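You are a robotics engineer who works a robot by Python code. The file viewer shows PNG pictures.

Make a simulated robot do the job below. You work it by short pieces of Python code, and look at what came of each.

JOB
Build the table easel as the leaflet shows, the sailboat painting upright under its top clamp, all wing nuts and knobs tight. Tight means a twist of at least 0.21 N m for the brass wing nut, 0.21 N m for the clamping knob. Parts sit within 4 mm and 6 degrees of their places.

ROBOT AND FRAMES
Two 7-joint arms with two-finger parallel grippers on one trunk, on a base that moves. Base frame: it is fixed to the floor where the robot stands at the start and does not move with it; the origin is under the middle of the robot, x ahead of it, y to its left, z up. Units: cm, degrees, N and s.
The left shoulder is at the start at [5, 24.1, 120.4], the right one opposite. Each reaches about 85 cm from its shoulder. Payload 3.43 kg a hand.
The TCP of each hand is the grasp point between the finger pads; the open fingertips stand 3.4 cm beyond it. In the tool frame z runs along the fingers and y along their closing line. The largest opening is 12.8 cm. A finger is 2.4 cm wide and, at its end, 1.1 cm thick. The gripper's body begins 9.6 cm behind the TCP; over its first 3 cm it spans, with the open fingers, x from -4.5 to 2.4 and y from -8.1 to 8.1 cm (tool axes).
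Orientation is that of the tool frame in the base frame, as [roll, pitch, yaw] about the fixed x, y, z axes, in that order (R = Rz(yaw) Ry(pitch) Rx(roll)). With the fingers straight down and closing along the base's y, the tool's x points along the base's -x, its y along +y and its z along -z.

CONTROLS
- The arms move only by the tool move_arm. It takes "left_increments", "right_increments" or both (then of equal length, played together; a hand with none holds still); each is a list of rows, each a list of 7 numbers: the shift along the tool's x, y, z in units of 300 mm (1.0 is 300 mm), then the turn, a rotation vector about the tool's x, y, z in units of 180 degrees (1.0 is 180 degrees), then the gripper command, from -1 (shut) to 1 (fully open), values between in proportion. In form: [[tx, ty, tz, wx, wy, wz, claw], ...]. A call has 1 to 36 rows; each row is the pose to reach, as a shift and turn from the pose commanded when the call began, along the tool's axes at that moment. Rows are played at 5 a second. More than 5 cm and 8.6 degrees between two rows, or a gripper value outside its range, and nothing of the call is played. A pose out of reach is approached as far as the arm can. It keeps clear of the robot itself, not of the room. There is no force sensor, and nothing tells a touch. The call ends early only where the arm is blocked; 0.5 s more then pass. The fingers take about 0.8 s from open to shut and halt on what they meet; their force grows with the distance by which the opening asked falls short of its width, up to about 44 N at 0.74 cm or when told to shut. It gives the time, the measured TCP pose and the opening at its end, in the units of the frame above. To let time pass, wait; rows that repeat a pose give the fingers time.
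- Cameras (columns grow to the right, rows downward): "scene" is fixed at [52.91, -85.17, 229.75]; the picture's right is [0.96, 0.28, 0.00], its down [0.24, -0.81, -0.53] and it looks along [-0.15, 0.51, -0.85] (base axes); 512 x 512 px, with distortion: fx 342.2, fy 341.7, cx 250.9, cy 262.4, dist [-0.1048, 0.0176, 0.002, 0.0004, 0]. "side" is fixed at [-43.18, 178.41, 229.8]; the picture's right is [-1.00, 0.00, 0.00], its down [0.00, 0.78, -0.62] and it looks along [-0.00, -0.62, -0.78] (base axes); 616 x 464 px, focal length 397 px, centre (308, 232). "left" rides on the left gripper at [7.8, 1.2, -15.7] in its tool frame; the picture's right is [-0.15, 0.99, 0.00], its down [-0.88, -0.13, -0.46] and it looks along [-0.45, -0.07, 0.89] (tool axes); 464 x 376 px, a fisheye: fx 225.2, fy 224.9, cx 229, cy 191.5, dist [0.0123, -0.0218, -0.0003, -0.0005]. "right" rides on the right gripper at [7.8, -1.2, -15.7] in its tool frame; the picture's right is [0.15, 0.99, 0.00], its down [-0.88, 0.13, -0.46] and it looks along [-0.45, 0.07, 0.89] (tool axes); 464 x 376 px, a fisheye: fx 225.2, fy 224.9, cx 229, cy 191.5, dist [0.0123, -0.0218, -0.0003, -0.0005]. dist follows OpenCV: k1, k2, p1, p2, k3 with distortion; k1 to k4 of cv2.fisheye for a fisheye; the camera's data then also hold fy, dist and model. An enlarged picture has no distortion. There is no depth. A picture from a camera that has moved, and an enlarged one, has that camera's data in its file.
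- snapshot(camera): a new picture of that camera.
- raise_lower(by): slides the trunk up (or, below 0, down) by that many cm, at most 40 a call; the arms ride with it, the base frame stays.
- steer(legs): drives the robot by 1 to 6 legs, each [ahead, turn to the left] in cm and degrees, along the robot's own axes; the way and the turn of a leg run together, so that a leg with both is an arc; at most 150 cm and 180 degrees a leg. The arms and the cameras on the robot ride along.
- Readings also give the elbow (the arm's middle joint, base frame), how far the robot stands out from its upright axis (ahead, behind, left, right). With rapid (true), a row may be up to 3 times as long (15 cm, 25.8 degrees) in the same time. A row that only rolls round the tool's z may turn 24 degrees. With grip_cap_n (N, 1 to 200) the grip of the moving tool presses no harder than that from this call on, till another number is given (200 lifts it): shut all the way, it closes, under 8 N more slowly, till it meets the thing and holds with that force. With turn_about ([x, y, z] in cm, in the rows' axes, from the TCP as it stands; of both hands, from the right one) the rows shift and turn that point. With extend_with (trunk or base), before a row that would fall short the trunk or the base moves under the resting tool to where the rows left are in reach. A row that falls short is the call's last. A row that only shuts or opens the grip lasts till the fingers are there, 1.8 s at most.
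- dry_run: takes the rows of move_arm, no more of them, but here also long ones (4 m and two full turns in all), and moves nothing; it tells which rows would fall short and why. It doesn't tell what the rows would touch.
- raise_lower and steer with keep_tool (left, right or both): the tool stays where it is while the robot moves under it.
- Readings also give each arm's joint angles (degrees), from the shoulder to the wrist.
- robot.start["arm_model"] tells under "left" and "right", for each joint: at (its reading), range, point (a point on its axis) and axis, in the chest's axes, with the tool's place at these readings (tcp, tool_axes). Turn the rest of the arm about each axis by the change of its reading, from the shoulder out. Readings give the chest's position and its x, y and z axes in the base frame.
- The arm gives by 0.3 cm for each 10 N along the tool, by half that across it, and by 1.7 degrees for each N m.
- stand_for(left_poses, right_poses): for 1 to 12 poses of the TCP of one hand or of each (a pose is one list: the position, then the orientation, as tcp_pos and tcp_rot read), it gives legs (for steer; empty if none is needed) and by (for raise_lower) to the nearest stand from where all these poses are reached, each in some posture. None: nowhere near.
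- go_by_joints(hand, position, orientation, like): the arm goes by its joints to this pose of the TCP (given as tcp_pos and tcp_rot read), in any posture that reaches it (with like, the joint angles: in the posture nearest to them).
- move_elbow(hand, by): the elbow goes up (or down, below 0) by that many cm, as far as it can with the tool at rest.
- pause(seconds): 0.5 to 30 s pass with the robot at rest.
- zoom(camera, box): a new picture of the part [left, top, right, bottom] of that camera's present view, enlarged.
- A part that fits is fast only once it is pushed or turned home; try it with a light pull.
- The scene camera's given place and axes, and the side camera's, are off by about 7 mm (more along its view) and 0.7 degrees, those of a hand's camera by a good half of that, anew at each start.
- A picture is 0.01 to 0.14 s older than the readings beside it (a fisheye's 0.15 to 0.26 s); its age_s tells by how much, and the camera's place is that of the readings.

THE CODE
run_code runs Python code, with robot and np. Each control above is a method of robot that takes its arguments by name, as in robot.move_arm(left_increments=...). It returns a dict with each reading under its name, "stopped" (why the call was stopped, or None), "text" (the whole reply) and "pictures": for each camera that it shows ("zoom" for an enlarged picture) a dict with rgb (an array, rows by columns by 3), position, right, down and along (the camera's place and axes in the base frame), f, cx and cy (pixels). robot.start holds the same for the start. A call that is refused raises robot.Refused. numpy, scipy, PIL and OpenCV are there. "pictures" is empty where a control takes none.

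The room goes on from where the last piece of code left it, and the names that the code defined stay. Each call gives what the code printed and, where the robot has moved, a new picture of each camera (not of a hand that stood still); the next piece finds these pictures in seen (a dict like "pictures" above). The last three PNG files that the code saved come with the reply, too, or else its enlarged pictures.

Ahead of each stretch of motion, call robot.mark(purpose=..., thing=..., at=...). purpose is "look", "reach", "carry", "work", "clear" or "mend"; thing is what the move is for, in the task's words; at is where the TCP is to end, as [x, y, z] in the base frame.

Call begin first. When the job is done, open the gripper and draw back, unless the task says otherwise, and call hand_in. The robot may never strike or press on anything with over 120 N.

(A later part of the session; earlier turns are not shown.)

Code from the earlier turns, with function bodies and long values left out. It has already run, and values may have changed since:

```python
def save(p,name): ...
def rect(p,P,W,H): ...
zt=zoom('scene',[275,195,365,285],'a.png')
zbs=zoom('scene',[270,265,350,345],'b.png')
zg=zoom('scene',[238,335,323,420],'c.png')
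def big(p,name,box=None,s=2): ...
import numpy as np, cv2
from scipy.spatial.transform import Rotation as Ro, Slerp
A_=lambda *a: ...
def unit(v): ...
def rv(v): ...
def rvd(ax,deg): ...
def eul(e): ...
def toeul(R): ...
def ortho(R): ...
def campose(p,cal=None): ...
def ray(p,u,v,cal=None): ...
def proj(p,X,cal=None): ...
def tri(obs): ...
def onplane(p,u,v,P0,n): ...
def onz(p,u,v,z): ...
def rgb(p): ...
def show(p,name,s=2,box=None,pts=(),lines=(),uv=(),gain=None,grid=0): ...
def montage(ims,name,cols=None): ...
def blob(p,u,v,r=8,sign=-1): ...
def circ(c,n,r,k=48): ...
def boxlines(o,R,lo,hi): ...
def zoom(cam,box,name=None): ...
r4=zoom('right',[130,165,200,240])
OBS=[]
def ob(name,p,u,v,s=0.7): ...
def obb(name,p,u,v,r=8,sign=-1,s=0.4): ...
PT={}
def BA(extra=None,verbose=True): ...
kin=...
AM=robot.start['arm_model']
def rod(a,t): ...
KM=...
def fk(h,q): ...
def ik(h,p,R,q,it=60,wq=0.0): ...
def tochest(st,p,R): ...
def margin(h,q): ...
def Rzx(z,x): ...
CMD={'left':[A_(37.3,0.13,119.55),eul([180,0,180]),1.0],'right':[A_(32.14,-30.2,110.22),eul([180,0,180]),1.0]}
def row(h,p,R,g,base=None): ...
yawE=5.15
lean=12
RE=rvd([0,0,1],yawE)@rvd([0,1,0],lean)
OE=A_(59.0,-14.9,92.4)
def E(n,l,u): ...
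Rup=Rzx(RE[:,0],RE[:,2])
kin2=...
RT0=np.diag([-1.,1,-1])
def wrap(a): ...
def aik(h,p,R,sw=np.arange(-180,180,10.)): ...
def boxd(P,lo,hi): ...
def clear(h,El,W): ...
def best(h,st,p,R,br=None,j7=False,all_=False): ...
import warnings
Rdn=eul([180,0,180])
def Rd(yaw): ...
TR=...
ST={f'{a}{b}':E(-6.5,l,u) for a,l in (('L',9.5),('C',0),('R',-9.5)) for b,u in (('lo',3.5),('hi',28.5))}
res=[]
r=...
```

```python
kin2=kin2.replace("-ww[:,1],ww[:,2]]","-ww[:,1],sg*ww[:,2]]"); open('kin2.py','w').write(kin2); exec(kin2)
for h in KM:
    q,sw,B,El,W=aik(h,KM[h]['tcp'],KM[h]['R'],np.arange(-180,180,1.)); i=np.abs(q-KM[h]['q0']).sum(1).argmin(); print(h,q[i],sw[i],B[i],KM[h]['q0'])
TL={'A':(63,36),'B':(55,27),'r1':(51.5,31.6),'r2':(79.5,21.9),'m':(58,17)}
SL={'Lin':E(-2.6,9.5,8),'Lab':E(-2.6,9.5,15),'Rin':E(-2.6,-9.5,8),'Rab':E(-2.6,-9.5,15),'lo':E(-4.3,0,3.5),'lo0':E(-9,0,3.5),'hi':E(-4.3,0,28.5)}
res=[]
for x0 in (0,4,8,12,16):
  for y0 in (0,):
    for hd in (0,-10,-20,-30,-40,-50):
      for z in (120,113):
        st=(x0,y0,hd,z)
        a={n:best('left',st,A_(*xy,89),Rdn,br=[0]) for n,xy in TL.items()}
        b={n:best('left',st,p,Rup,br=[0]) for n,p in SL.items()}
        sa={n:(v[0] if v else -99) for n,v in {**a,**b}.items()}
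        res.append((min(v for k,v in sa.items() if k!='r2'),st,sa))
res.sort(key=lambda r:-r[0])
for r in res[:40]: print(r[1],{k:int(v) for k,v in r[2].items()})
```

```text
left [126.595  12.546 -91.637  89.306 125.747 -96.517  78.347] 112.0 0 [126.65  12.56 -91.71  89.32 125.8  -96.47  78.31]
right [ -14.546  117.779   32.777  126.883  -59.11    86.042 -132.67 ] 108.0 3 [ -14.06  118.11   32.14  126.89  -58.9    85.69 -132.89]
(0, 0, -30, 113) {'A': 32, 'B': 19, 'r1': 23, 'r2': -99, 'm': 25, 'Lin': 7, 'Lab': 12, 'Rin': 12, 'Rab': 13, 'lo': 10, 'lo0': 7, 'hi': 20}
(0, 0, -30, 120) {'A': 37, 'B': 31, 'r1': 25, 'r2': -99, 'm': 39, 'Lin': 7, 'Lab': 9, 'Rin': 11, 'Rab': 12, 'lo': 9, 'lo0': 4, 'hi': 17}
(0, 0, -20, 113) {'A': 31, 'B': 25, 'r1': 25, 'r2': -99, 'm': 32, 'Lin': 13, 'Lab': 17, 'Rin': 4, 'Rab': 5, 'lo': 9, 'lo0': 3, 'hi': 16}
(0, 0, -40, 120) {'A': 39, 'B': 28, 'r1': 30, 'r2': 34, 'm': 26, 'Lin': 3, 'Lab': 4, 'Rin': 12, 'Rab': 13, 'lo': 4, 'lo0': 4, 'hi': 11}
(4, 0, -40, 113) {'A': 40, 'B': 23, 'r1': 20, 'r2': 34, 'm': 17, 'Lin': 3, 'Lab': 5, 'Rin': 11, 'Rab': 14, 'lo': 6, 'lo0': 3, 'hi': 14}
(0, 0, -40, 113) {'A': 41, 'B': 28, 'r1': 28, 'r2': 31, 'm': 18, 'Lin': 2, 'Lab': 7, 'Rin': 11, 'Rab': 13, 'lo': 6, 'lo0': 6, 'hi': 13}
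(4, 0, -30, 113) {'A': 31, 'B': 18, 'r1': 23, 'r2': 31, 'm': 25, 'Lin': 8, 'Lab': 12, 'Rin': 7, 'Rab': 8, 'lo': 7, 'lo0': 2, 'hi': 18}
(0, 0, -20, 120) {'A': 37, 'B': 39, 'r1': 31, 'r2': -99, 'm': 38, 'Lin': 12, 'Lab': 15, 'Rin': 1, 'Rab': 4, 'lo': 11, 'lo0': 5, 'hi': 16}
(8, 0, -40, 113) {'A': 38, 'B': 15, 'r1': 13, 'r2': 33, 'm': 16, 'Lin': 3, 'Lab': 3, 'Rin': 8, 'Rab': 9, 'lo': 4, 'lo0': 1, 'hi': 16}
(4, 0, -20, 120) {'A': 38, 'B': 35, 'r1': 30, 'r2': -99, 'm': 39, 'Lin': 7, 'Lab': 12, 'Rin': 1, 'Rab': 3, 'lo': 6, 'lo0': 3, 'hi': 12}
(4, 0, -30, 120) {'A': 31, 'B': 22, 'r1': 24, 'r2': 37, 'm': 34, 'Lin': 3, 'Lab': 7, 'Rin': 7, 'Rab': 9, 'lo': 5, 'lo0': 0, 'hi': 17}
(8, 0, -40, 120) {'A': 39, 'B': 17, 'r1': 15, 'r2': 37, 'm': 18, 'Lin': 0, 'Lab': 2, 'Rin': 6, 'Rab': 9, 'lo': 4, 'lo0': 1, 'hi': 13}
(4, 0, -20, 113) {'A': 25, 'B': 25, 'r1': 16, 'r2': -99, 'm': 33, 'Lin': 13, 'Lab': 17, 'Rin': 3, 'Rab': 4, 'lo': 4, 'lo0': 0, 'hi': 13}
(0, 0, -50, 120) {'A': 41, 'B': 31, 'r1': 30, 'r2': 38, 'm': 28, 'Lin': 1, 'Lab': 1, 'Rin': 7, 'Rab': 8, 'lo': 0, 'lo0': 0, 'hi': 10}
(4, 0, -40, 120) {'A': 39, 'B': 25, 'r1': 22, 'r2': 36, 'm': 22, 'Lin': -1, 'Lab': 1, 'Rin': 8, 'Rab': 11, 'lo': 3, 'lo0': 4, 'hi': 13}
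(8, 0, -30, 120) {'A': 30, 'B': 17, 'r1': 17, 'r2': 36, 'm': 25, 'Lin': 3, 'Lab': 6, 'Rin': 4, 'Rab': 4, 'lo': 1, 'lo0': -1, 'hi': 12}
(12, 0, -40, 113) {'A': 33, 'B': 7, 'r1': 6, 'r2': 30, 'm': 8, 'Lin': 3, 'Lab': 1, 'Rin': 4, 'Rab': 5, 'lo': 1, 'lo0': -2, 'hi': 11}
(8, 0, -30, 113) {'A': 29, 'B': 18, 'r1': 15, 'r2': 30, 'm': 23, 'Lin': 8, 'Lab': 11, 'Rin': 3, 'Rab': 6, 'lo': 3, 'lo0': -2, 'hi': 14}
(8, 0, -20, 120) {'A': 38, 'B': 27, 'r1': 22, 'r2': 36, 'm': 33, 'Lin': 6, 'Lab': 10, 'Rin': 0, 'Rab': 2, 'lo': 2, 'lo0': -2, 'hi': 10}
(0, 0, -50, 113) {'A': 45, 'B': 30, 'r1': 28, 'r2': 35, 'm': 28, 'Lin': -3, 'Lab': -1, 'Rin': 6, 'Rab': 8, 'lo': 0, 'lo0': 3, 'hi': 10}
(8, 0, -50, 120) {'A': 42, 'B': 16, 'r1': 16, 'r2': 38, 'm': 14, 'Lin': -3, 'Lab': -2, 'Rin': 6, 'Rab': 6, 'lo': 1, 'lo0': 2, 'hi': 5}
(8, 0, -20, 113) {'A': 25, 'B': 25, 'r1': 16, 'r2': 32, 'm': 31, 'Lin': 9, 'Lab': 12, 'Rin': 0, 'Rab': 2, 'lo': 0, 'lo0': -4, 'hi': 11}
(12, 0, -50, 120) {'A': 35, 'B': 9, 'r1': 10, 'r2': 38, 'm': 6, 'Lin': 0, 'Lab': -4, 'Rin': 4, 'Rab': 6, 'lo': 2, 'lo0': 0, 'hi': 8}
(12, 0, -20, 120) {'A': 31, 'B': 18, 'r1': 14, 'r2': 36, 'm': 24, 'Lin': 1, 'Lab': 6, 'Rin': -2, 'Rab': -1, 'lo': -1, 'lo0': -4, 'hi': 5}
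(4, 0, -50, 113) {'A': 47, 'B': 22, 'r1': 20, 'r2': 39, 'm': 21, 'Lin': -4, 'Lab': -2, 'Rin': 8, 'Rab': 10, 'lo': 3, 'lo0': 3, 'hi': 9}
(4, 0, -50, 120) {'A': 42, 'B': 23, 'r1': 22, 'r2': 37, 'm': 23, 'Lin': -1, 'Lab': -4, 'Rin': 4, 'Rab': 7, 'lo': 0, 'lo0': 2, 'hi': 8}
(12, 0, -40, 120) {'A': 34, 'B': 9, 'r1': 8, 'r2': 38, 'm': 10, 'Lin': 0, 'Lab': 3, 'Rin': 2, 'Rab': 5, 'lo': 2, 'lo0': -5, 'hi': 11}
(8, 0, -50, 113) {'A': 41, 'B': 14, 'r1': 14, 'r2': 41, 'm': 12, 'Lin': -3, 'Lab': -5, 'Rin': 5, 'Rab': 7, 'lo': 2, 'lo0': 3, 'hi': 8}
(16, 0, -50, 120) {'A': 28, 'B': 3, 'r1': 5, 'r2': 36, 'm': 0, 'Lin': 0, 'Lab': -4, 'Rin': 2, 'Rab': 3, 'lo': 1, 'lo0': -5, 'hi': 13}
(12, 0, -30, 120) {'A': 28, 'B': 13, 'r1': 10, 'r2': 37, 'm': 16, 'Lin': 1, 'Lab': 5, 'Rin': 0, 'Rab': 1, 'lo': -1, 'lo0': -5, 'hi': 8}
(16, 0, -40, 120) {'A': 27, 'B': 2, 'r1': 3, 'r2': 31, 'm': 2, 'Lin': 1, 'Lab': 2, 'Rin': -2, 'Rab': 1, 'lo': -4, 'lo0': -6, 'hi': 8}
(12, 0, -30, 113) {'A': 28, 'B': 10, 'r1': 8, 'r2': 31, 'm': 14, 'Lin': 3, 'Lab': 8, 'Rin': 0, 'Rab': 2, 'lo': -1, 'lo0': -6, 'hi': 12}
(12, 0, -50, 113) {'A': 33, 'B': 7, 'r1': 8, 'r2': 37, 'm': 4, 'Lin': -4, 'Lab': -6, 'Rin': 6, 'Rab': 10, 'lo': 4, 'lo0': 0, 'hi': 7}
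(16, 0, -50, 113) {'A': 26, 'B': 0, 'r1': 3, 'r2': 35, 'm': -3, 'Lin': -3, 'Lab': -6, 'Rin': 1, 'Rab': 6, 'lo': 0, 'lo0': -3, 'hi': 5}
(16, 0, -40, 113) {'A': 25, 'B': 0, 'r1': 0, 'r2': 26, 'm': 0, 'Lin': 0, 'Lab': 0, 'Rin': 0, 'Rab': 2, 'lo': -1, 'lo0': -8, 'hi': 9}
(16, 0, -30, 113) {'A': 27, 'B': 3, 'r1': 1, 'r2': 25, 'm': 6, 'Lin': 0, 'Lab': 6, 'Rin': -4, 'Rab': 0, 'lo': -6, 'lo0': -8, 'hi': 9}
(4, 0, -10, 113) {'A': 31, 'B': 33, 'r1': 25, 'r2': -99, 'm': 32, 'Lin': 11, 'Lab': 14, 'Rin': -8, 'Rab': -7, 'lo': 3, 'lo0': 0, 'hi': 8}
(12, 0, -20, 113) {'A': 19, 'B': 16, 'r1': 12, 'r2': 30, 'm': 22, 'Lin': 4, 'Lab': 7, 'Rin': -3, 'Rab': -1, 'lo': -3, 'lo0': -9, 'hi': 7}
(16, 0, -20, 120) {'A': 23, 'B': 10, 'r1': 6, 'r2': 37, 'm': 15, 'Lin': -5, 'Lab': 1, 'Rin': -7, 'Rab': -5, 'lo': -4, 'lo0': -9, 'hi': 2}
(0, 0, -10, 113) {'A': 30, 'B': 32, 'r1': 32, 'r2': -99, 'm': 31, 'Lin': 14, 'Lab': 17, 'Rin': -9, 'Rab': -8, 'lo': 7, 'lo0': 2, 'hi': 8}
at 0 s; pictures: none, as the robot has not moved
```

```python
TR={'w1':(44.5,-41.7),'w4':(76.4,-41.1),'w5':(82.5,-45.8),'n4':(80.5,-40),'n1':(44.7,-54.4),'n3':(49.8,-63.2)}
ST={f'{a}{b}':E(-6.5,l,u) for a,l in (('L',9.5),('R',-9.5)) for b,u in (('lo',3.5),('hi',28.5))}
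ST['Clo0']=E(-11,0,3.5)
res=[]
for x0 in (-4,0,4,8):
  for y0 in (-16,-22,-28,-34,-40,-46):
    for hd in (10,20,30,40,50,60):
      for z in (122,114,106):
        st=(x0,y0,hd,z)
        a={n:best('right',st,A_(*xy,88.8),Rdn,br=[0,1]) for n,xy in TR.items()}
        b={n:best('right',st,p,Rup,br=[0,1]) for n,p in ST.items()}
        sa={n:(v[0] if v else -99) for n,v in {**a,**b}.items()}
        w6=np.linalg.norm(tochest(st,A_(83.9,-62.7,112.4),Rdn)[0]-[5,-24.12,0])
        res.append((min(sa.values()),st,sa,w6,{**a,**b}))
res.sort(key=lambda r:-r[0])
for r in res[:14]: print(r[1],{k:int(v) for k,v in r[2].items()},round(r[3],1))
for k,v in res[0][4].items(): print(k,v)
res.sort(key=lambda r:-min(v for k,v in r[2].items() if k not in('w5','n4','w4')))
for r in res[:14]: print(r[1],{k:int(v) for k,v in r[2].items()},round(r[3],1))
for k,v in res[0][4].items(): print(k,v)
```

```text
(4, -34, 40, 122) {'w1': 3, 'w4': 38, 'w5': 38, 'n4': 37, 'n1': 2, 'n3': 18, 'Llo': 8, 'Lhi': 13, 'Rlo': 3, 'Rhi': 8, 'Clo0': 4} 62.8
(4, -40, 40, 122) {'w1': 8, 'w4': 38, 'w5': 37, 'n4': 38, 'n1': 1, 'n3': 13, 'Llo': 7, 'Lhi': 11, 'Rlo': 2, 'Rhi': 13, 'Clo0': 3} 61.8
(0, -46, 60, 122) {'w1': 7, 'w4': 38, 'w5': 38, 'n4': 39, 'n1': 1, 'n3': 14, 'Llo': 12, 'Lhi': 15, 'Rlo': 2, 'Rhi': 10, 'Clo0': 1} 61.9
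(4, -34, 40, 106) {'w1': 1, 'w4': 24, 'w5': 27, 'n4': 29, 'n1': 0, 'n3': 16, 'Llo': 7, 'Lhi': 15, 'Rlo': 2, 'Rhi': 11, 'Clo0': 6} 62.4
(4, -40, 40, 106) {'w1': 6, 'w4': 24, 'w5': 25, 'n4': 27, 'n1': 0, 'n3': 11, 'Llo': 5, 'Lhi': 10, 'Rlo': 8, 'Rhi': 16, 'Clo0': 7} 61.4
(0, -46, 60, 106) {'w1': 5, 'w4': 33, 'w5': 28, 'n4': 30, 'n1': 0, 'n3': 12, 'Llo': 9, 'Lhi': 17, 'Rlo': 0, 'Rhi': 9, 'Clo0': 6} 61.5
(0, -40, 60, 122) {'w1': 2, 'w4': 38, 'w5': 39, 'n4': 41, 'n1': 3, 'n3': 19, 'Llo': 8, 'Lhi': 12, 'Rlo': 4, 'Rhi': 5, 'Clo0': -1} 63.1
(4, -34, 40, 114) {'w1': 0, 'w4': 31, 'w5': 32, 'n4': 30, 'n1': -1, 'n3': 15, 'Llo': 7, 'Lhi': 14, 'Rlo': 2, 'Rhi': 13, 'Clo0': 4} 62.1
(0, -40, 60, 106) {'w1': 0, 'w4': 36, 'w5': 30, 'n4': 33, 'n1': 1, 'n3': 18, 'Llo': 7, 'Lhi': 14, 'Rlo': -1, 'Rhi': 6, 'Clo0': 4} 62.7
(4, -28, 40, 122) {'w1': 1, 'w4': 39, 'w5': 39, 'n4': 37, 'n1': 6, 'n3': 25, 'Llo': 4, 'Lhi': 17, 'Rlo': 8, 'Rhi': -1, 'Clo0': 1} 64.3
(8, -34, 30, 122) {'w1': 4, 'w4': 39, 'w5': 37, 'n4': 37, 'n1': 0, 'n3': 13, 'Llo': 2, 'Lhi': 7, 'Rlo': 2, 'Rhi': 13, 'Clo0': -1} 61.2
(4, -46, 50, 122) {'w1': 7, 'w4': 38, 'w5': 38, 'n4': 37, 'n1': -2, 'n3': 7, 'Llo': 8, 'Lhi': 13, 'Rlo': 2, 'Rhi': 9, 'Clo0': 5} 59.2
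(4, -34, 50, 122) {'w1': -2, 'w4': 39, 'w5': 38, 'n4': 38, 'n1': 0, 'n3': 18, 'Llo': 4, 'Lhi': 15, 'Rlo': 5, 'Rhi': 0, 'Clo0': 1} 61.4
(4, -40, 50, 122) {'w1': 1, 'w4': 39, 'w5': 38, 'n4': 38, 'n1': -2, 'n3': 11, 'Llo': 9, 'Lhi': 16, 'Rlo': 2, 'Rhi': 9, 'Clo0': 4} 60.0
w1 (np.float64(3.6), np.float64(60.0), np.int64(0), array([ -12.,   54.,    2.,  140.,   57., -109.,   80.]))
w4 (np.float64(38.8), np.float64(100.0), np.int64(0), array([ 82.,  61., -97.,  61.,  93., -76.,  40.]))
w5 (np.float64(38.9), np.float64(110.0), np.int64(1), array([  84.,   50., -107.,   29.,  -73.,   76., -162.]))
n4 (np.float64(37.8), np.float64(110.0), np.int64(0), array([  86.,   49., -109.,   40.,  106.,  -74.,   29.]))
n1 (np.float64(2.7), np.float64(-180.0), np.int64(0), array([149.,  35., 136., 141.,  -0.,  -7., 166.]))
n3 (np.float64(18.3), np.float64(-170.0), np.int64(0), array([ 148.,   38.,  122.,  126., -128.,  -12.,  -76.]))
Llo (np.float64(8.8), np.float64(40.0), np.int64(0), array([  38.,    3.,  -67.,   89.,  -44., -106.,  -98.]))
Lhi (np.float64(13.3), np.float64(140.0), np.int64(0), array([ 129.,    2., -126.,   97.,   60.,  -96.,  -57.]))
Rlo (np.float64(3.4), np.float64(50.0), np.int64(0), array([  25.,   36.,  -68.,  127.,  -44., -112.,  -96.]))
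Rhi (np.float64(8.2), np.float64(10.0), np.int64(0), array([  35.,   -2.,  -21.,  136.,  -49., -103., -166.]))
Clo0 (np.float64(4.6), np.float64(140.0), np.int64(0), array([ 105.,  -12., -142.,  114.,   58., -109.,  -13.]))
(-4, -16, 10, 122) {'w1': 39, 'w4': -99, 'w5': -99, 'n4': -99, 'n1': 40, 'n3': 39, 'Llo': 20, 'Lhi': 23, 'Rlo': 26, 'Rhi': 24, 'Clo0': 20} 82.9
(0, -16, 10, 122) {'w1': 30, 'w4': -99, 'w5': -99, 'n4': -99, 'n1': 38, 'n3': 40, 'Llo': 19, 'Lhi': 21, 'Rlo': 19, 'Rhi': 16, 'Clo0': 17} 79.1
(-4, -22, 20, 122) {'w1': 30, 'w4': -99, 'w5': -99, 'n4': -99, 'n1': 35, 'n3': 40, 'Llo': 19, 'Lhi': 22, 'Rlo': 23, 'Rhi': 20, 'Clo0': 15} 78.1
(-4, -16, 20, 122) {'w1': 31, 'w4': -99, 'w5': -99, 'n4': -99, 'n1': 25, 'n3': 40, 'Llo': 20, 'Lhi': 26, 'Rlo': 18, 'Rhi': 14, 'Clo0': 19} 79.8
(-4, -16, 10, 114) {'w1': 34, 'w4': -99, 'w5': -99, 'n4': -99, 'n1': 26, 'n3': 31, 'Llo': 18, 'Lhi': 22, 'Rlo': 17, 'Rhi': 28, 'Clo0': 14} 82.3
(-4, -28, 20, 114) {'w1': 29, 'w4': -99, 'w5': -99, 'n4': -99, 'n1': 26, 'n3': 26, 'Llo': 13, 'Lhi': 14, 'Rlo': 16, 'Rhi': 30, 'Clo0': 13} 76.2
(-4, -16, 10, 106) {'w1': 27, 'w4': -99, 'w5': -99, 'n4': -99, 'n1': 19, 'n3': 24, 'Llo': 19, 'Lhi': 19, 'Rlo': 13, 'Rhi': 36, 'Clo0': 14} 82.6
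(-4, -22, 10, 114) {'w1': 34, 'w4': -99, 'w5': -99, 'n4': -99, 'n1': 28, 'n3': 32, 'Llo': 13, 'Lhi': 12, 'Rlo': 23, 'Rhi': 34, 'Clo0': 14} 80.8
(-4, -34, 30, 122) {'w1': 26, 'w4': -99, 'w5': -99, 'n4': -99, 'n1': 23, 'n3': 25, 'Llo': 12, 'Lhi': 17, 'Rlo': 19, 'Rhi': 24, 'Clo0': 12} 72.9
(-4, -40, 40, 106) {'w1': 19, 'w4': -99, 'w5': -99, 'n4': -99, 'n1': 11, 'n3': 20, 'Llo': 14, 'Lhi': 14, 'Rlo': 12, 'Rhi': 23, 'Clo0': 15} 69.3
(-4, -22, 20, 114) {'w1': 26, 'w4': -99, 'w5': -99, 'n4': -99, 'n1': 18, 'n3': 26, 'Llo': 16, 'Lhi': 22, 'Rlo': 15, 'Rhi': 25, 'Clo0': 11} 77.5
(-4, -28, 20, 122) {'w1': 32, 'w4': -99, 'w5': -99, 'n4': -99, 'n1': 32, 'n3': 40, 'Llo': 11, 'Lhi': 15, 'Rlo': 23, 'Rhi': 27, 'Clo0': 13} 76.8
(-4, -34, 30, 106) {'w1': 25, 'w4': -99, 'w5': -99, 'n4': -99, 'n1': 11, 'n3': 20, 'Llo': 13, 'Lhi': 12, 'Rlo': 14, 'Rhi': 29, 'Clo0': 13} 72.5
(-4, -28, 30, 122) {'w1': 23, 'w4': -99, 'w5': -99, 'n4': -99, 'n1': 24, 'n3': 29, 'Llo': 16, 'Lhi': 22, 'Rlo': 18, 'Rhi': 18, 'Clo0': 11} 74.0
w1 (np.float64(39.8), np.float64(100.0), np.int64(0), array([  88.,   64., -105.,  104.,   85.,  -74.,   51.]))
w4 None
w5 None
n4 None
n1 (np.float64(40.8), np.float64(100.0), np.int64(0), array([  83.,   78., -100.,   97.,   87.,  -74.,   29.]))
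n3 (np.float64(39.5), np.float64(100.0), np.int64(0), array([ 80.,  73., -94.,  72.,  92., -75.,   9.]))
Llo (np.float64(20.6), np.float64(80.0), np.int64(0), array([  65.,   10., -100.,   95.,  -14.,  -93.,  -79.]))
Lhi (np.float64(23.3), np.float64(100.0), np.int64(0), array([102.,  11., -95.,  97.,  23., -89., -86.]))
Rlo (np.float64(26.3), np.float64(70.0), np.int64(0), array([ 41.,  44., -74., 118., -28., -74., -91.]))
Rhi (np.float64(24.0), np.float64(40.0), np.int64(0), array([  51.,   25.,  -32.,  120.,    0.,  -87., -139.]))
Clo0 (np.float64(20.9), np.float64(70.0), np.int64(0), array([ 53.,  28., -91., 117., -26., -94., -88.]))
at 0 s; pictures: none, as the robot has not moved
```

```python
def grip_bar(a,s,t,cam):   # a: axis to top end, s: front face normal, t: tilt of fingers toward -a, cam=+1 camera on the +a side
    t=np.radians(t); z=-s*np.cos(t)-a*np.sin(t); return Rzx(z,cam*a)
Z=A_(0,0,1); nE,lE,uE=RE.T
aA=unit((PT['Atop']-PT['Alow'])*[1,1,0]); aB=unit((PT['Btop']-PT['Blow'])*[1,1,0])
a1=unit((PT['r1b']-PT['r1a'])*[1,1,0]); a2=unit((PT['r2l']-PT['r2r'])*[1,1,0])
def rep(h,st,name,tip,R,br=[0]):
    r=best(h,st,tip-3.4*R[:,2],R,br=br,j7=True,all_=True)
    if r is None: print('  ',name,None); return
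    q,sw,B,sc,El=r; i=sc.argmax(); print('  ',name,round(sc[i]),'sw',sw[i],np.round(q[i]),'ok sw',sw[sc>3].astype(int)[[0,-1]] if (sc>3).any() else None)
for st in [(0,0,-25,120),(-4,1,-25,120)]:
    print(st)
    for t in (0,25):
        for cam in (-1,1):
            print(' tilt',t,'cam',cam)
            rep('left',st,'A',PT['Alow']*[1,1,0]+aA*5+[0,0,85.8],grip_bar(aA,Z,t,cam))
            rep('left',st,'B',PT['Blow']*[1,1,0]+aB*5+[0,0,85.8],grip_bar(aB,Z,t,cam))
            for nm,l in (('L',9.5),('R',-9.5)): rep('left',st,nm,E(.5,l,8.5),grip_bar(uE,-nE,t,cam))
    for t in (0,20):
        for cam in (-1,1):
            print(' rail tilt',t,'cam',cam)
            for sgn in (1,-1):
                rep('left',st,'r1 %d'%sgn,A_(51.5,31.6,85.7),grip_bar(sgn*a1,Z,t,cam))
            rep('left',st,'lo0',E(-5,0,3.5),grip_bar(lE,-nE,t,cam)); rep('left',st,'lo',E(-1,0,3.5),grip_bar(lE,-nE,t,cam))
```

```text
(0, 0, -25, 120)
 tilt 0 cam -1
   A 30 sw -120.0 [ 100.   13.  117.   71. -110.  -66.  128.] ok sw [-160  110]
   B 31 sw 90.0 [ 31.  83. -39. 103.  82. -84.  46.] ok sw [-150  100]
   L 9 sw 130.0 [ 107.   11. -136.  115.   35. -106.  144.] ok sw [ 50 140]
   R 9 sw 90.0 [  77.   -6. -100.   68.    7. -103.  106.] ok sw [ 50 120]
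 tilt 0 cam 1
   A 37 sw 100.0 [ 86.  78. -99.  71.  93. -78.  19.] ok sw [-160  110]
   B 31 sw 90.0 [  31.   83.  -39.  103.   82.  -84. -134.] ok sw [-150  100]
   L 9 sw 130.0 [ 107.   11. -136.  115.   35. -106.  -36.] ok sw [ 50 140]
   R 9 sw 90.0 [  77.   -6. -100.   68.    7. -103.  -74.] ok sw [ 50 120]
 tilt 25 cam -1
   A 25 sw -120.0 [103.   6. 119. 101. -68. -56.  88.] ok sw [-170   90]
   B 24 sw -120.0 [  97.    4.  120.   69. -125.  -84.  -35.] ok sw [-150  120]
   L 24 sw 120.0 [ 114.   25. -123.  115.   53.  -88.  124.] ok sw [ 80 140]
   R 13 sw 90.0 [ 87.  -2. -92.  68.  36. -97.  99.] ok sw [ 40 130]
 tilt 25 cam 1
   A 38 sw 70.0 [-21.  64.  26. 101.  56. -74.  26.] ok sw [-170   90]
   B 24 sw -120.0 [  97.    4.  120.   69. -125.  -84.  145.] ok sw [-150  120]
   L 24 sw 120.0 [ 114.   25. -123.  115.   53.  -88.  -56.] ok sw [ 80 140]
   R 13 sw 90.0 [ 87.  -2. -92.  68.  36. -97. -81.] ok sw [ 40 130]
 rail tilt 0 cam -1
   r1 1 24 sw 90.0 [-42.  81.  34. 107.  81. -84.  41.] ok sw [-160   90]
   r1 -1 24 sw 90.0 [ -42.   81.   34.  107.   81.  -84. -139.] ok sw [-160   90]
   lo0 6 sw 130.0 [  99.  -10. -133.   97.   45. -107. -124.] ok sw [130 130]
   lo 10 sw 130.0 [  98.   -6. -134.   93.   40. -103. -128.] ok sw [ 40 140]
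 rail tilt 0 cam 1
   r1 1 24 sw 90.0 [ -42.   81.   34.  107.   81.  -84. -139.] ok sw [-160   90]
   r1 -1 24 sw 90.0 [-42.  81.  34. 107.  81. -84.  41.] ok sw [-160   90]
   lo0 6 sw 130.0 [  99.  -10. -133.   97.   45. -107.   56.] ok sw [130 130]
   lo 10 sw 130.0 [  98.   -6. -134.   93.   40. -103.   52.] ok sw [ 40 140]
 rail tilt 20 cam -1
   r1 1 24 sw -120.0 [ 100.    5.  119.   83. -122.  -75.  -46.] ok sw [-150  110]
   r1 -1 18 sw -130.0 [114.  -0. 127. 126. -64. -50.  73.] ok sw [-180  170]
   lo0 11 sw 120.0 [  95.    9. -132.  115.   13. -104. -130.] ok sw [ 80 140]
   lo 17 sw 100.0 [  80.   22. -116.  110.   -4.  -98. -150.] ok sw [ 80 130]
 rail tilt 20 cam 1
   r1 1 24 sw -120.0 [ 100.    5.  119.   83. -122.  -75.  134.] ok sw [-150  110]
   r1 -1 18 sw -130.0 [ 114.   -0.  127.  126.  -64.  -50. -107.] ok sw [-180  170]
   lo0 15 sw 60.0 [ 46.  23. -81. 115. -30. -97.  -1.] ok sw [ 50 140]
   lo 23 sw 70.0 [ 54.  27. -87. 110. -24. -92.   6.] ok sw [ 50 130]
(-4, 1, -25, 120)
 tilt 0 cam -1
   A 33 sw -110.0 [  93.   15.  110.   57. -104.  -74.  136.] ok sw [-150  120]
   B 39 sw 100.0 [  93.   78. -106.   93.   90.  -76.   43.] ok sw [-150  110]
   L 11 sw 120.0 [ 100.   18. -128.  108.   25. -104.  132.] ok sw [ 40 140]
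   R 7 sw 90.0 [ 77.  -8. -99.  58.   6. -95. 104.] ok sw [ 60 120]
 tilt 0 cam 1
   A 36 sw 100.0 [ 85.  69. -97.  57.  95. -79.  14.] ok sw [-150  120]
   B 35 sw 100.0 [  93.   78. -106.   93.   90.  -76. -137.] ok sw [-150  110]
   L 11 sw 120.0 [ 100.   18. -128.  108.   25. -104.  -48.] ok sw [ 40 140]
   R 7 sw 90.0 [ 77.  -8. -99.  58.   6. -95. -76.] ok sw [ 60 120]
 tilt 25 cam -1
   A 28 sw 100.0 [  12.   88.  -27.   92.   73.  -53. -144.] ok sw [-160  100]
   B 25 sw -120.0 [  94.    9.  121.   53. -125.  -90.  -27.] ok sw [-140  130]
   L 26 sw 110.0 [ 105.   29. -113.  106.   47.  -89.  113.] ok sw [ 20 140]
   R 10 sw 90.0 [ 87.  -5. -92.  56.  35. -89.  93.] ok sw [ 50 130]
 tilt 25 cam 1
   A 52 sw 90.0 [ -8.  81.  -1.  92.  67. -60.  33.] ok sw [-160  100]
   B 21 sw -110.0 [  90.    7.  112.   53. -116.  -94.  151.] ok sw [-140  130]
   L 26 sw 110.0 [ 105.   29. -113.  106.   47.  -89.  -67.] ok sw [ 20 140]
   R 10 sw 90.0 [ 87.  -5. -92.  56.  35. -89. -87.] ok sw [ 50 130]
 rail tilt 0 cam -1
   r1 1 31 sw 90.0 [ 12.  83. -19.  99.  82. -84.  40.] ok sw [-160  100]
   r1 -1 31 sw 90.0 [  12.   83.  -19.   99.   82.  -84. -140.] ok sw [-160  100]
   lo0 9 sw 130.0 [  98.   -7. -133.   90.   41. -102. -130.] ok sw [ 40 140]
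   lo 14 sw 120.0 [  91.    0. -127.   86.   29. -101. -138.] ok sw [ 40 140]
 rail tilt 0 cam 1
   r1 1 31 sw 90.0 [  12.   83.  -19.   99.   82.  -84. -140.] ok sw [-160  100]
   r1 -1 31 sw 90.0 [ 12.  83. -19.  99.  82. -84.  40.] ok sw [-160  100]
   lo0 9 sw 50.0 [  46.    5.  -72.   90.  -34. -106.   -6.] ok sw [ 40 140]
   lo 14 sw 120.0 [  91.    0. -127.   86.   29. -101.   42.] ok sw [ 40 140]
 rail tilt 20 cam -1
   r1 1 27 sw -120.0 [  98.    8.  119.   71. -123.  -80.  -39.] ok sw [-150  120]
   r1 -1 25 sw 70.0 [ -28.   62.   29.  119.   53.  -84. -138.] ok sw [-160   90]
   lo0 17 sw 110.0 [  88.   16. -123.  109.    4.  -98. -142.] ok sw [ 80 140]
   lo 24 sw 110.0 [  87.   20. -122.  103.    2.  -91. -144.] ok sw [ 80 130]
 rail tilt 20 cam 1
   r1 1 27 sw -120.0 [  98.    8.  119.   71. -123.  -80.  141.] ok sw [-150  120]
   r1 -1 25 sw 70.0 [-28.  62.  29. 119.  53. -84.  42.] ok sw [-160   90]
   lo0 22 sw 70.0 [ 55.  25. -86. 109. -22. -93.   5.] ok sw [ 50 140]
   lo 28 sw 80.0 [ 63.  27. -93. 103. -17. -87.  13.] ok sw [ 50 130]
at 0 s; pictures: none, as the robot has not moved
```

```python
mot=r'''
LAST=[robot.start]; LOG=[]
def gval(w): return float(np.clip(w/6.4-1,-1,1))
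def rd(h,r=None):
    r=r or LAST[0]; return A_(r[h+'_tcp_pos']),eul(r[h+'_tcp_rot'])
def ang(Ra,Rb): return np.degrees(Ro.from_matrix(Ra.T@Rb).magnitude())
def sync(h,r=None):
    p,R=rd(h,r); CMD[h][0]=p; CMD[h][1]=R
def W(p=None,R=None,g=None,v=3.6,w=7.5,n=0): return dict(p=p,R=R,g=g,v=v,w=w,n=n)
def plan(h,wps,start=None,sm=1.6,N=None):
    p,R,g=start or CMD[h]; T=[0.];P=[A_(p)];Rs=[R];G=[g]
    for q in wps:
        p1=P[-1] if q['p'] is None else A_(q['p']); R1=Rs[-1] if q['R'] is None else q['R']; g1=G[-1] if q['g'] is None else q['g']
        T.append(T[-1]+max(np.linalg.norm(p1-P[-1])/q['v'],ang(Rs[-1],R1)/q['w'],q['n'],.05)); P.append(p1);Rs.append(R1);G.append(g1)
    T=A_(T);P=A_(P); sl=Slerp(T,Ro.from_matrix(Rs)); n=N or int(np.ceil(T[-1]+sm-1e-6)); out=[]
    for k in range(1,n+1):
        t=np.clip(k*(T[-1]+sm)/n-np.linspace(0,sm,7),0,T[-1])
        out.append((A_([np.interp(t,T,P[:,i]).mean() for i in range(3)]),sl(t).mean().as_matrix(),float(np.interp(t,T,G).mean())))
    out[-1]=(P[-1],Rs[-1],G[-1]); return out
def rows(h,seq,base=None): return [row(h,p,R,g,base) for p,R,g in seq]
def dry(h,seq,st=None,other=None):
    k=max(1,int(np.ceil(len(seq)/35))); s=seq[k-1::k]+([seq[-1]] if len(seq)%k else [])
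    if st is not None:
        C=rvd([0,0,1],NOW()[2]-st[2]); s=[(C@(p-[st[0],st[1],st[3]])+[NOW()[0],NOW()[1],NOW()[3]],C@R,g) for p,R,g in s]
    return robot.dry_run(**{h+'_increments':rows(h,s)})['text']
def NOW():
    r=LAST[0]; c=r['chest position']; return (c[0],c[1],r['robot x, y, heading'][2],c[2])
def status(hs=('left','right')):
    r=LAST[0]
    for h in hs:
        p,R=rd(h); c=CMD[h]
        print(h,'t',r['clock'],'pos',p,'err(tool)',c[1].T@(p-c[0]),np.degrees(Ro.from_matrix(c[1].T@R).as_rotvec()).round(2),'w',r[h+'_gripper_width'],'q',np.round(r[h+'_joint angles']).astype(int),'chest z',r['chest position'][2])
def play(seqs,quiet=False,**kw):
    n=max(len(s) for s in seqs.values()); seqs={h:s+[s[-1]]*(n-len(s)) for h,s in seqs.items()}
    for i in range(0,n,36):
        r=robot.move_arm(**{h+'_increments':rows(h,s[i:i+36]) for h,s in seqs.items()},**kw); LAST[0]=r
        for h,s in seqs.items(): CMD[h]=list(s[min(i+35,n-1)])
        LOG.append(({h:list(CMD[h]) for h in CMD},{k:v for k,v in r.items() if k!='pictures'}))
        if r['stopped']:
            print('STOPPED',r['text']); raise RuntimeError('stopped')
    if not quiet: status(list(seqs))
    return r
def go(h,*wps,check=True,sm=1.6,**kw):
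    seq=plan(h,wps,sm=sm)
    if check and len(seq)>4:
        t=dry(h,seq)
        if 'would fall short' in t and 'no' not in t.split('\n')[0].split(':')[-1][:6]: print(t); raise RuntimeError('dry')
    return play({h:seq},**kw)
def grip(h,w,n=1,**kw):
    g=-1. if w<=0 else gval(w); return play({h:[(CMD[h][0],CMD[h][1],g)]*n},**kw)
def base_move(fn,**kw):
    a=NOW(); r=fn(**kw); LAST[0]=r; b=NOW(); print(r['stopped'],r['robot x, y, heading'],r['chest position'],r['stands out'])
    for h in CMD: sync(h)
    return r
def snap(cam):
    p=robot.snapshot(camera=cam)['pictures'][cam]; p['cam']=cam; return p
def look(cam,X,half,name=None,s=2):
    """zoom round the point X, half = half side of the box in px of the plain picture"""
    p=snap(cam) if cam in('left','right') else dict(robot.start['pictures'][cam],cam=cam)
    u,v=proj(p,X); H,Wd=p['rgb'].shape[:2]
    z=zoom(cam,[max(u-half,0),max(v-half,0),min(u+half,Wd),min(v+half,H)])
    z['cmd']={h:list(CMD[h]) for h in CMD}
    if name: show(z,name,s)
    return z
'''
open('mot.py','w').write(mot); exec(mot)
print(robot.dry_run(left_increments=[[0.1,0,0,0,0,0,1]]))
RB=grip_bar(aB,Z,15,-1); RA=grip_bar(aA,Z,25,1); RBp=grip_bar(uE,-nE,15,-1); RAp=grip_bar(uE,-nE,25,1)
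gB=PT['Blow']*[1,1,0]+aB*5+[0,0,85.8]-3.4*RB[:,2]; gA=PT['Alow']*[1,1,0]+aA*4+[0,0,85.9]-3.4*RA[:,2]
pB=E(.5,-9.5,8.5)-3.4*RBp[:,2]; pA=E(.5,9.5,7.5)-3.4*RAp[:,2]
for st in [(0,0,-15,120.36),(0,0,-22,120.36),(0,0,-30,120.36),(-4,1,-25,120.36),(0,0,-25,114)]:
    C=rvd([0,0,1],st[2]); s0=[C@CMD['left'][0]+[st[0],st[1],st[3]-120.36],C@CMD['left'][1],1]
    s=plan('left',[W(gB+[0,0,12],RB),W(gB),W(gB+[0,0,12]),W(pB+uE*8,RBp),W(pB),W(pB-nE*7),W(gA+[-8,-10,22],RA),W(gA+[0,0,8],RA),W(gA),W(gA+[0,0,20]),W(pA+uE*10+[0,10,0],RAp),W(pA+uE*8),W(pA)],s0)
    print(st,len(s),dry('left',s,st))
```

```text
{'stopped': None, 'text': 'every row is in reach', 'every row is in reach': '', 'pictures': {}}
(0, 0, -15, 120.36) 96 every row is in reach
(0, 0, -22, 120.36) 97 every row is in reach
(0, 0, -30, 120.36) 99 every row is in reach
(-4, 1, -25, 120.36) 98 every row is in reach
(0, 0, -25, 114) 97 every row is in reach
at 0 s; pictures: scene, side
```

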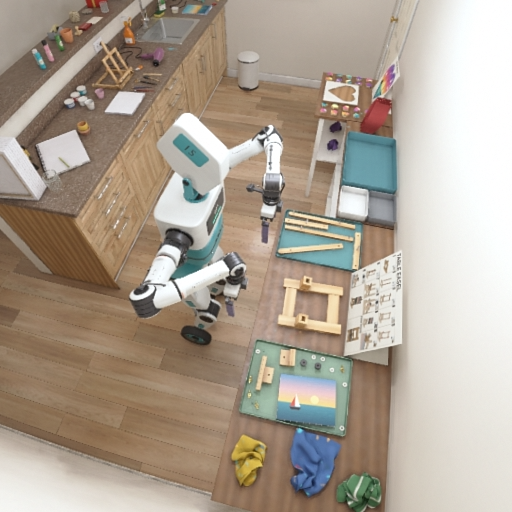

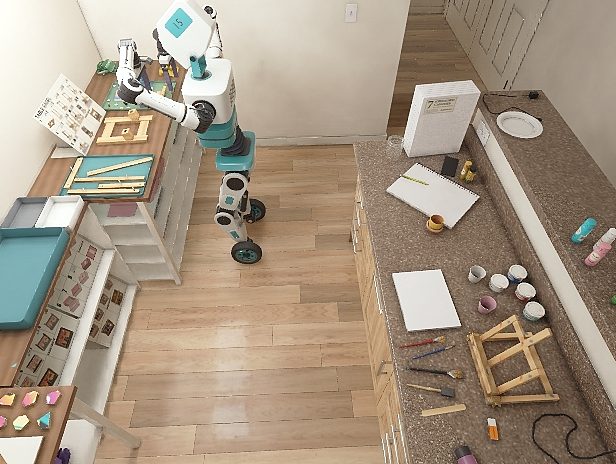

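```python
mot=mot.replace("""if 'would fall short' in t and 'no' not in t.split('\\n')[0].split(':')[-1][:6]:""","""if 'every row is in reach' not in t:""")
assert 'every row' in mot
open('mot.py','w').write(mot); exec(mot)
robot.mark(purpose='reach',thing='upright',at=[float(v) for v in gB])
r=base_move(robot.steer,legs=[[0,-25]]); print(r['text'])
a1_=look('left',E(0,0,0),50); a2_=look('left',E(0,9.5,0),32); a3_=look('left',E(0,-9.5,0),32); a4_=look('left',A_(52,-48,87),55)
montage([show(p,None,2) for p in (a1_,a2_,a3_,a4_)],'a.png',2)
print({k:v for k,v in a1_.items() if k not in('rgb','cmd')})
```

```text
None [-0.05, -0.21, -25.2] [0.08, -0.01, 120.35] [41.8, 28.0, 34.4, 58.3]
clock: 1.8
left_tcp_pos: [33.87, -15.62, 119.56]
left_tcp_rot: [180.0, 0.0, 154.8]
left_gripper_width: 12.79
left_joint angles: [126.6, 12.5, -91.7, 89.3, 125.8, -96.5, 78.3]
left_elbow: [39.53, 13.53, 138.72]
right_tcp_pos: [16.25, -40.96, 110.23]
right_tcp_rot: [180.0, 0.0, 154.7]
right_gripper_width: 12.78
right_joint angles: [-14.1, 118.1, 32.1, 126.8, -59.0, 85.7, -133.0]
right_elbow: [-12.15, -50.5, 134.92]
trunk travel left (down, up): [-37.5, 2.6]
robot x, y, heading: [-0.05, -0.21, -25.2]
stands out: [41.8, 28.0, 34.4, 58.3]
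chest position: [0.08, -0.01, 120.35]
chest axes: [[0.9044, -0.4266, -0.0002], [0.4266, 0.9044, -0.0004], [0.0003, 0.0003, 1.0]]
{'position': array([ 27.25, -11.46, 135.28]), 'right': array([ 0.554,  0.832, -0.001]), 'down': array([ 0.741, -0.493,  0.456]), 'along': array([ 0.38 , -0.254, -0.89 ]), 'f': 901.7, 'cx': -56.4, 'cy': 122.2, 'age_s': 0.233, 'cam': 'left'}
at 2 s; pictures: scene, right, left, side, a.png
```

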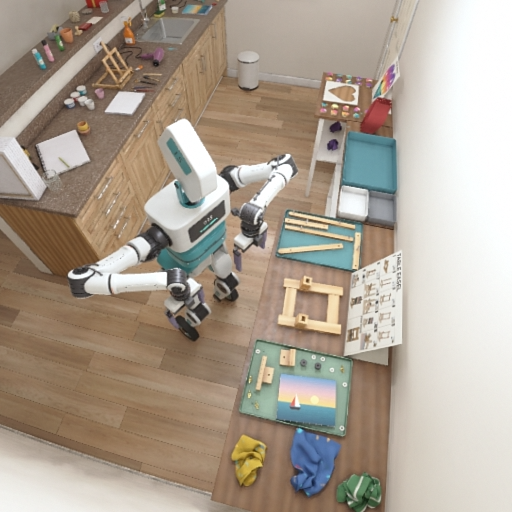

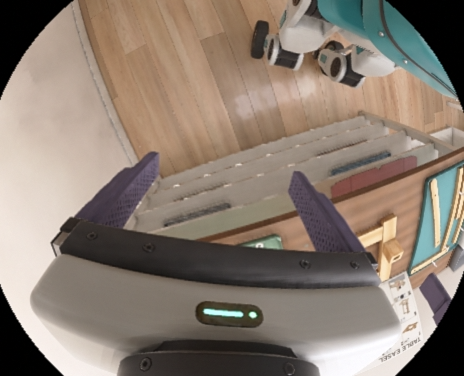

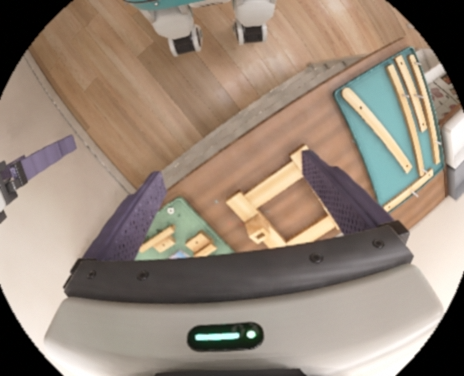

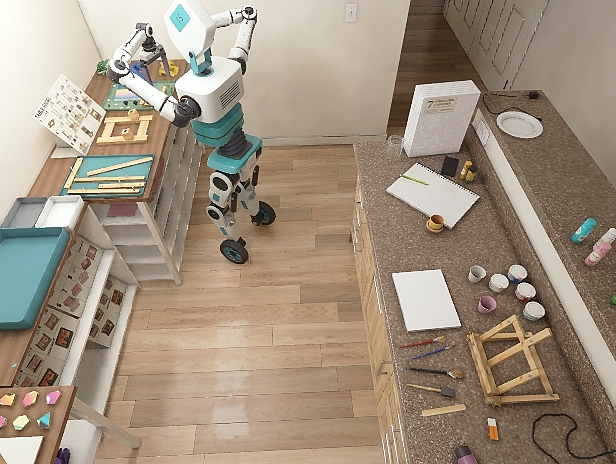

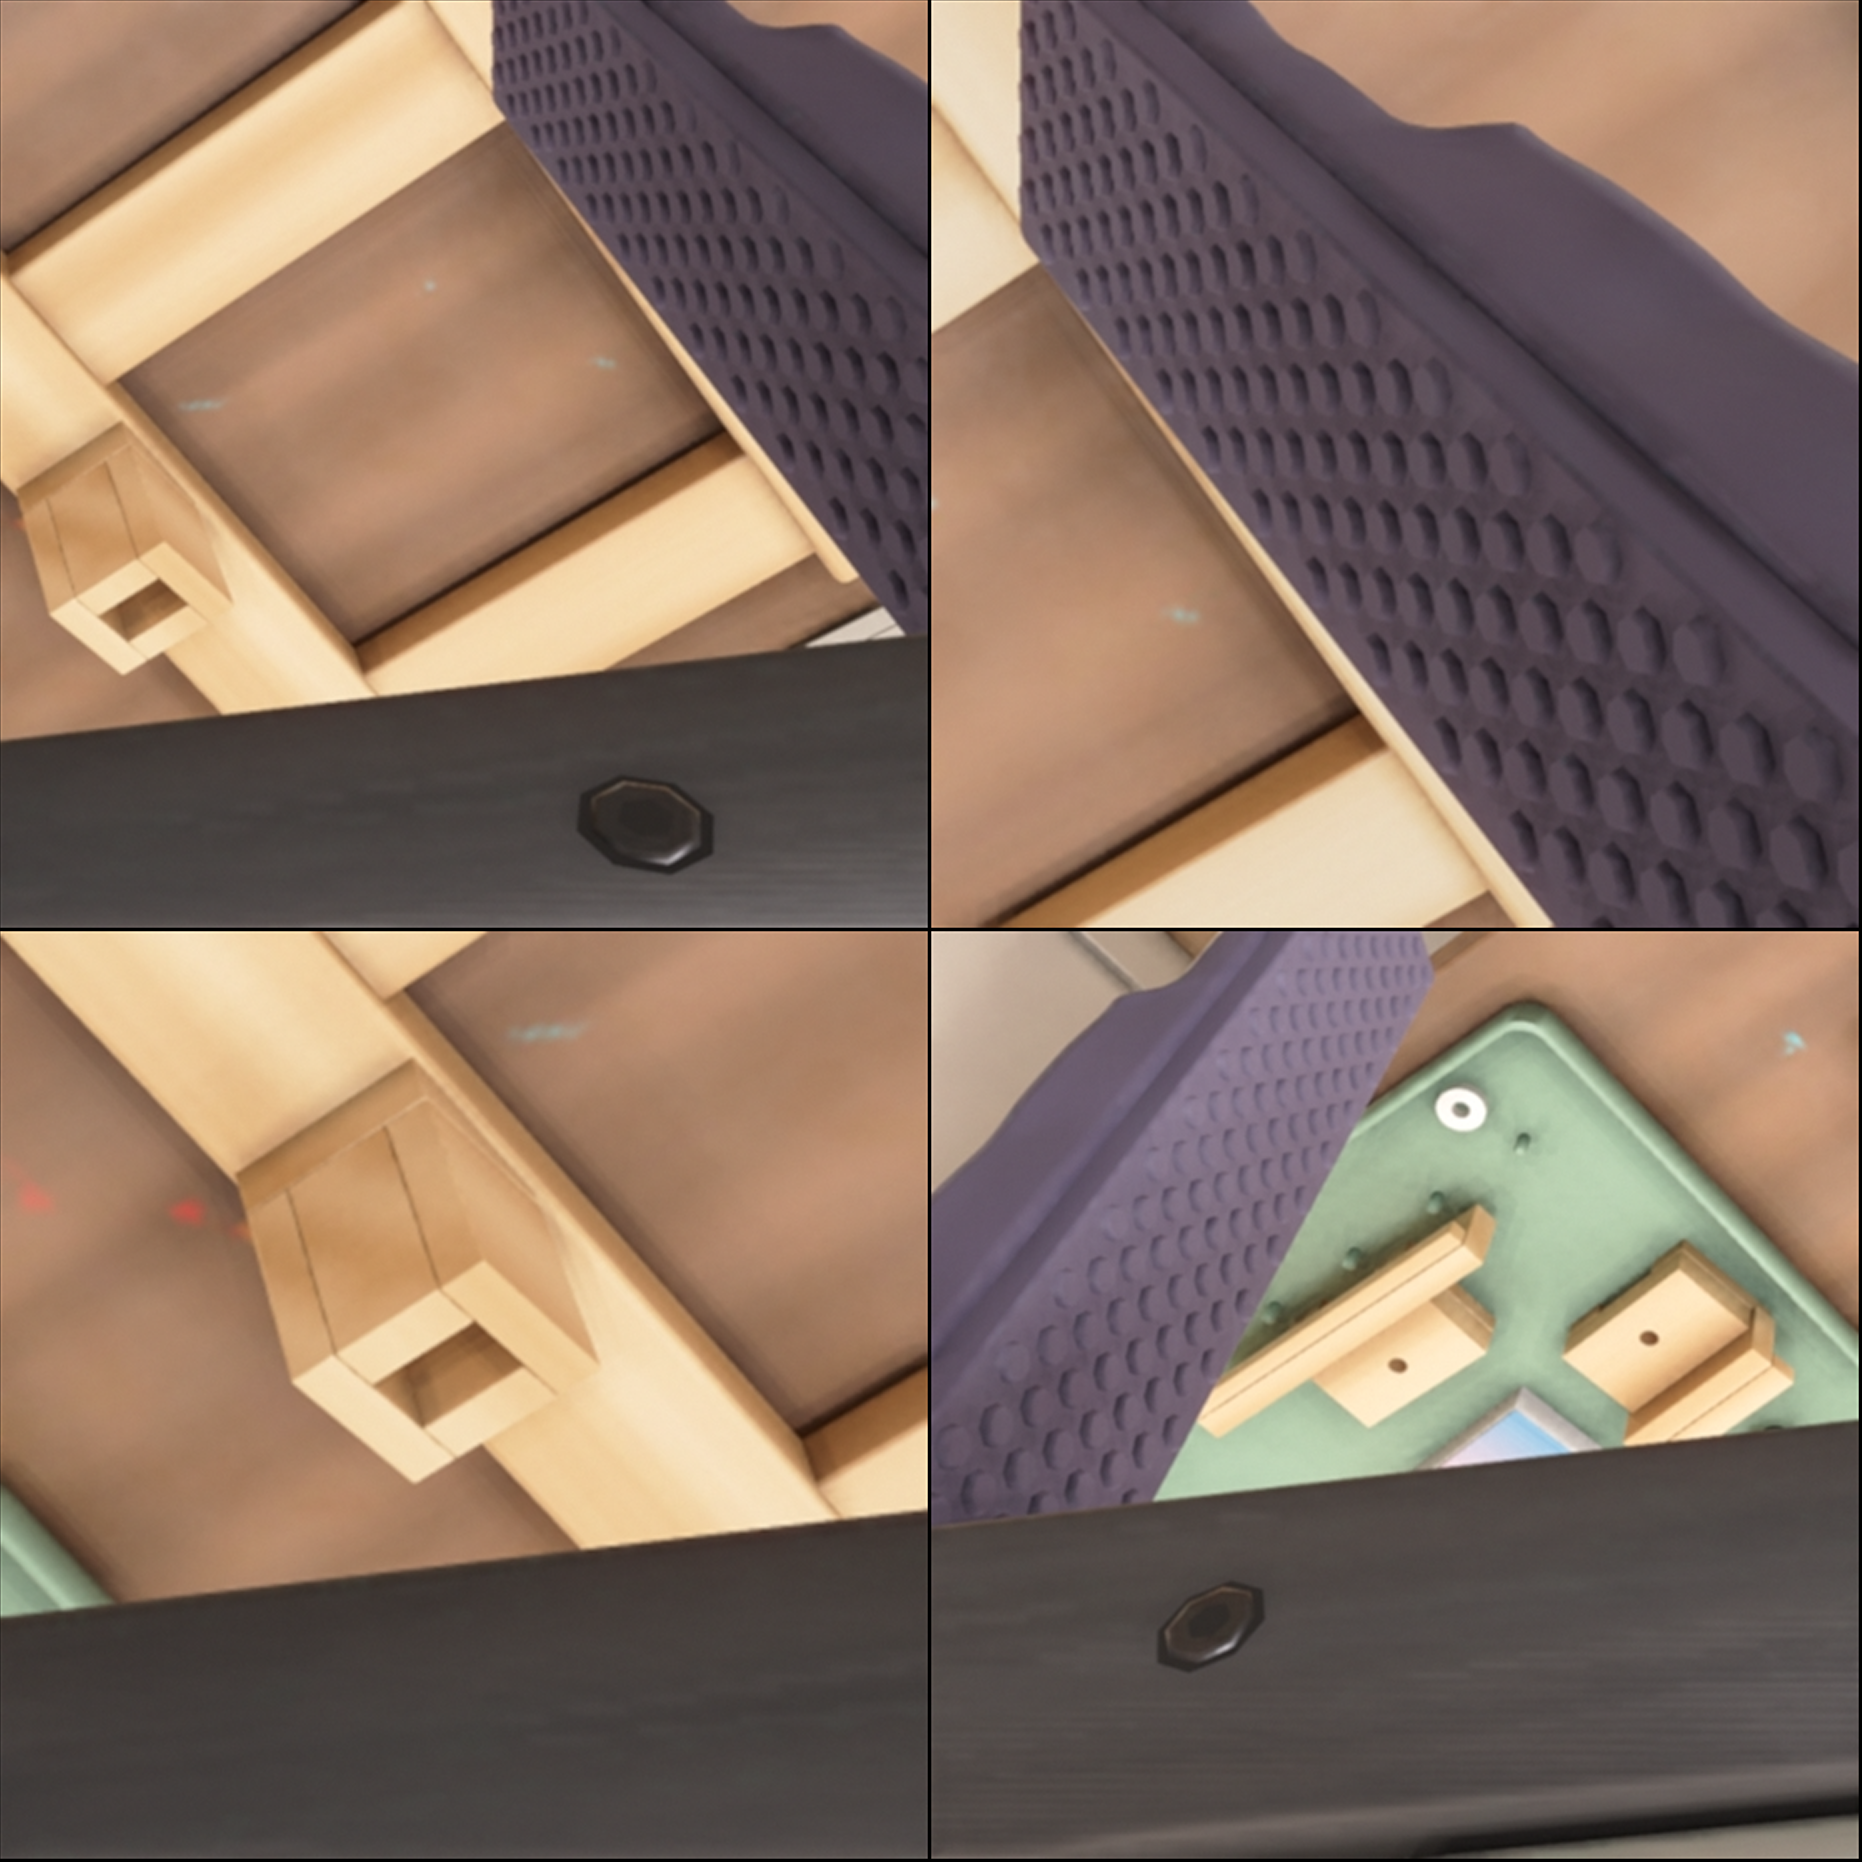

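```python
OBS[:]=[o for o in OBS if not((o[0] in('sLbr','sLfr') and o[1] is zbs) or (o[0]=='pTL' and o[1] is r4) or (o[0] in('sRbr','sRfr') and o[1] is zbs))]
def m2(u,v,i,cols=2,w=931): return (u-(i%cols)*w)/2,(v-(i//cols)*w)/2
for n,q in [('sRfr',(293,1383)),('sRfl',(485,1260)),('sRbl',(599,1361)),('sRbr',(415,1483)),('hRfr',(373,1384)),('hRfl',(476,1321)),('hRbl',(526,1364)),('hRbr',(423,1427))]: ob(n,a3_,*m2(*q,2),0.8)
ob('sp3',a1_,430/2,286/2)
obb('w1',a4_,*m2(1461,1109,3),8); obb('ch',a4_,*m2(1649,1338,3),8); obb('lh',a4_,*m2(1398,1365,3),8); ob('sp1',a4_,*m2(1794,1044,3),1.5)
b1=look('left',PT['mt'],35); b2=look('left',PT['r1s'],35); b3=look('left',PT['mb'],35); b4=look('right',PT['sRfr'],30); b5=look('right',PT['mt'],30); b6=look('right',PT['w1'],30)
montage([show(p,None,1.3,pts=list(PT.values())) for p in (b1,b2,b3,b4,b5,b6)],'a.png',3)
s1=look('scene',E(0,9.5,0),20); s2=look('scene',E(0,-9.5,0),20); s3=look('side',E(0,9.5,0),16); s4=look('side',E(0,-9.5,0),16)
print([p['f'] for p in (s1,s2,s3,s4,a3_)],[p['rgb'].shape for p in (s1,s3)])
montage([show(p,None,1.5) for p in (s1,s2,s3,s4)],'b.png',2)
```

```text
[4334.0, 4313.8, 5753.7, 5753.7, 1505.2] [(512, 512, 3), (464, 616, 3)]
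at 2 s; pictures: a.png, b.png
```

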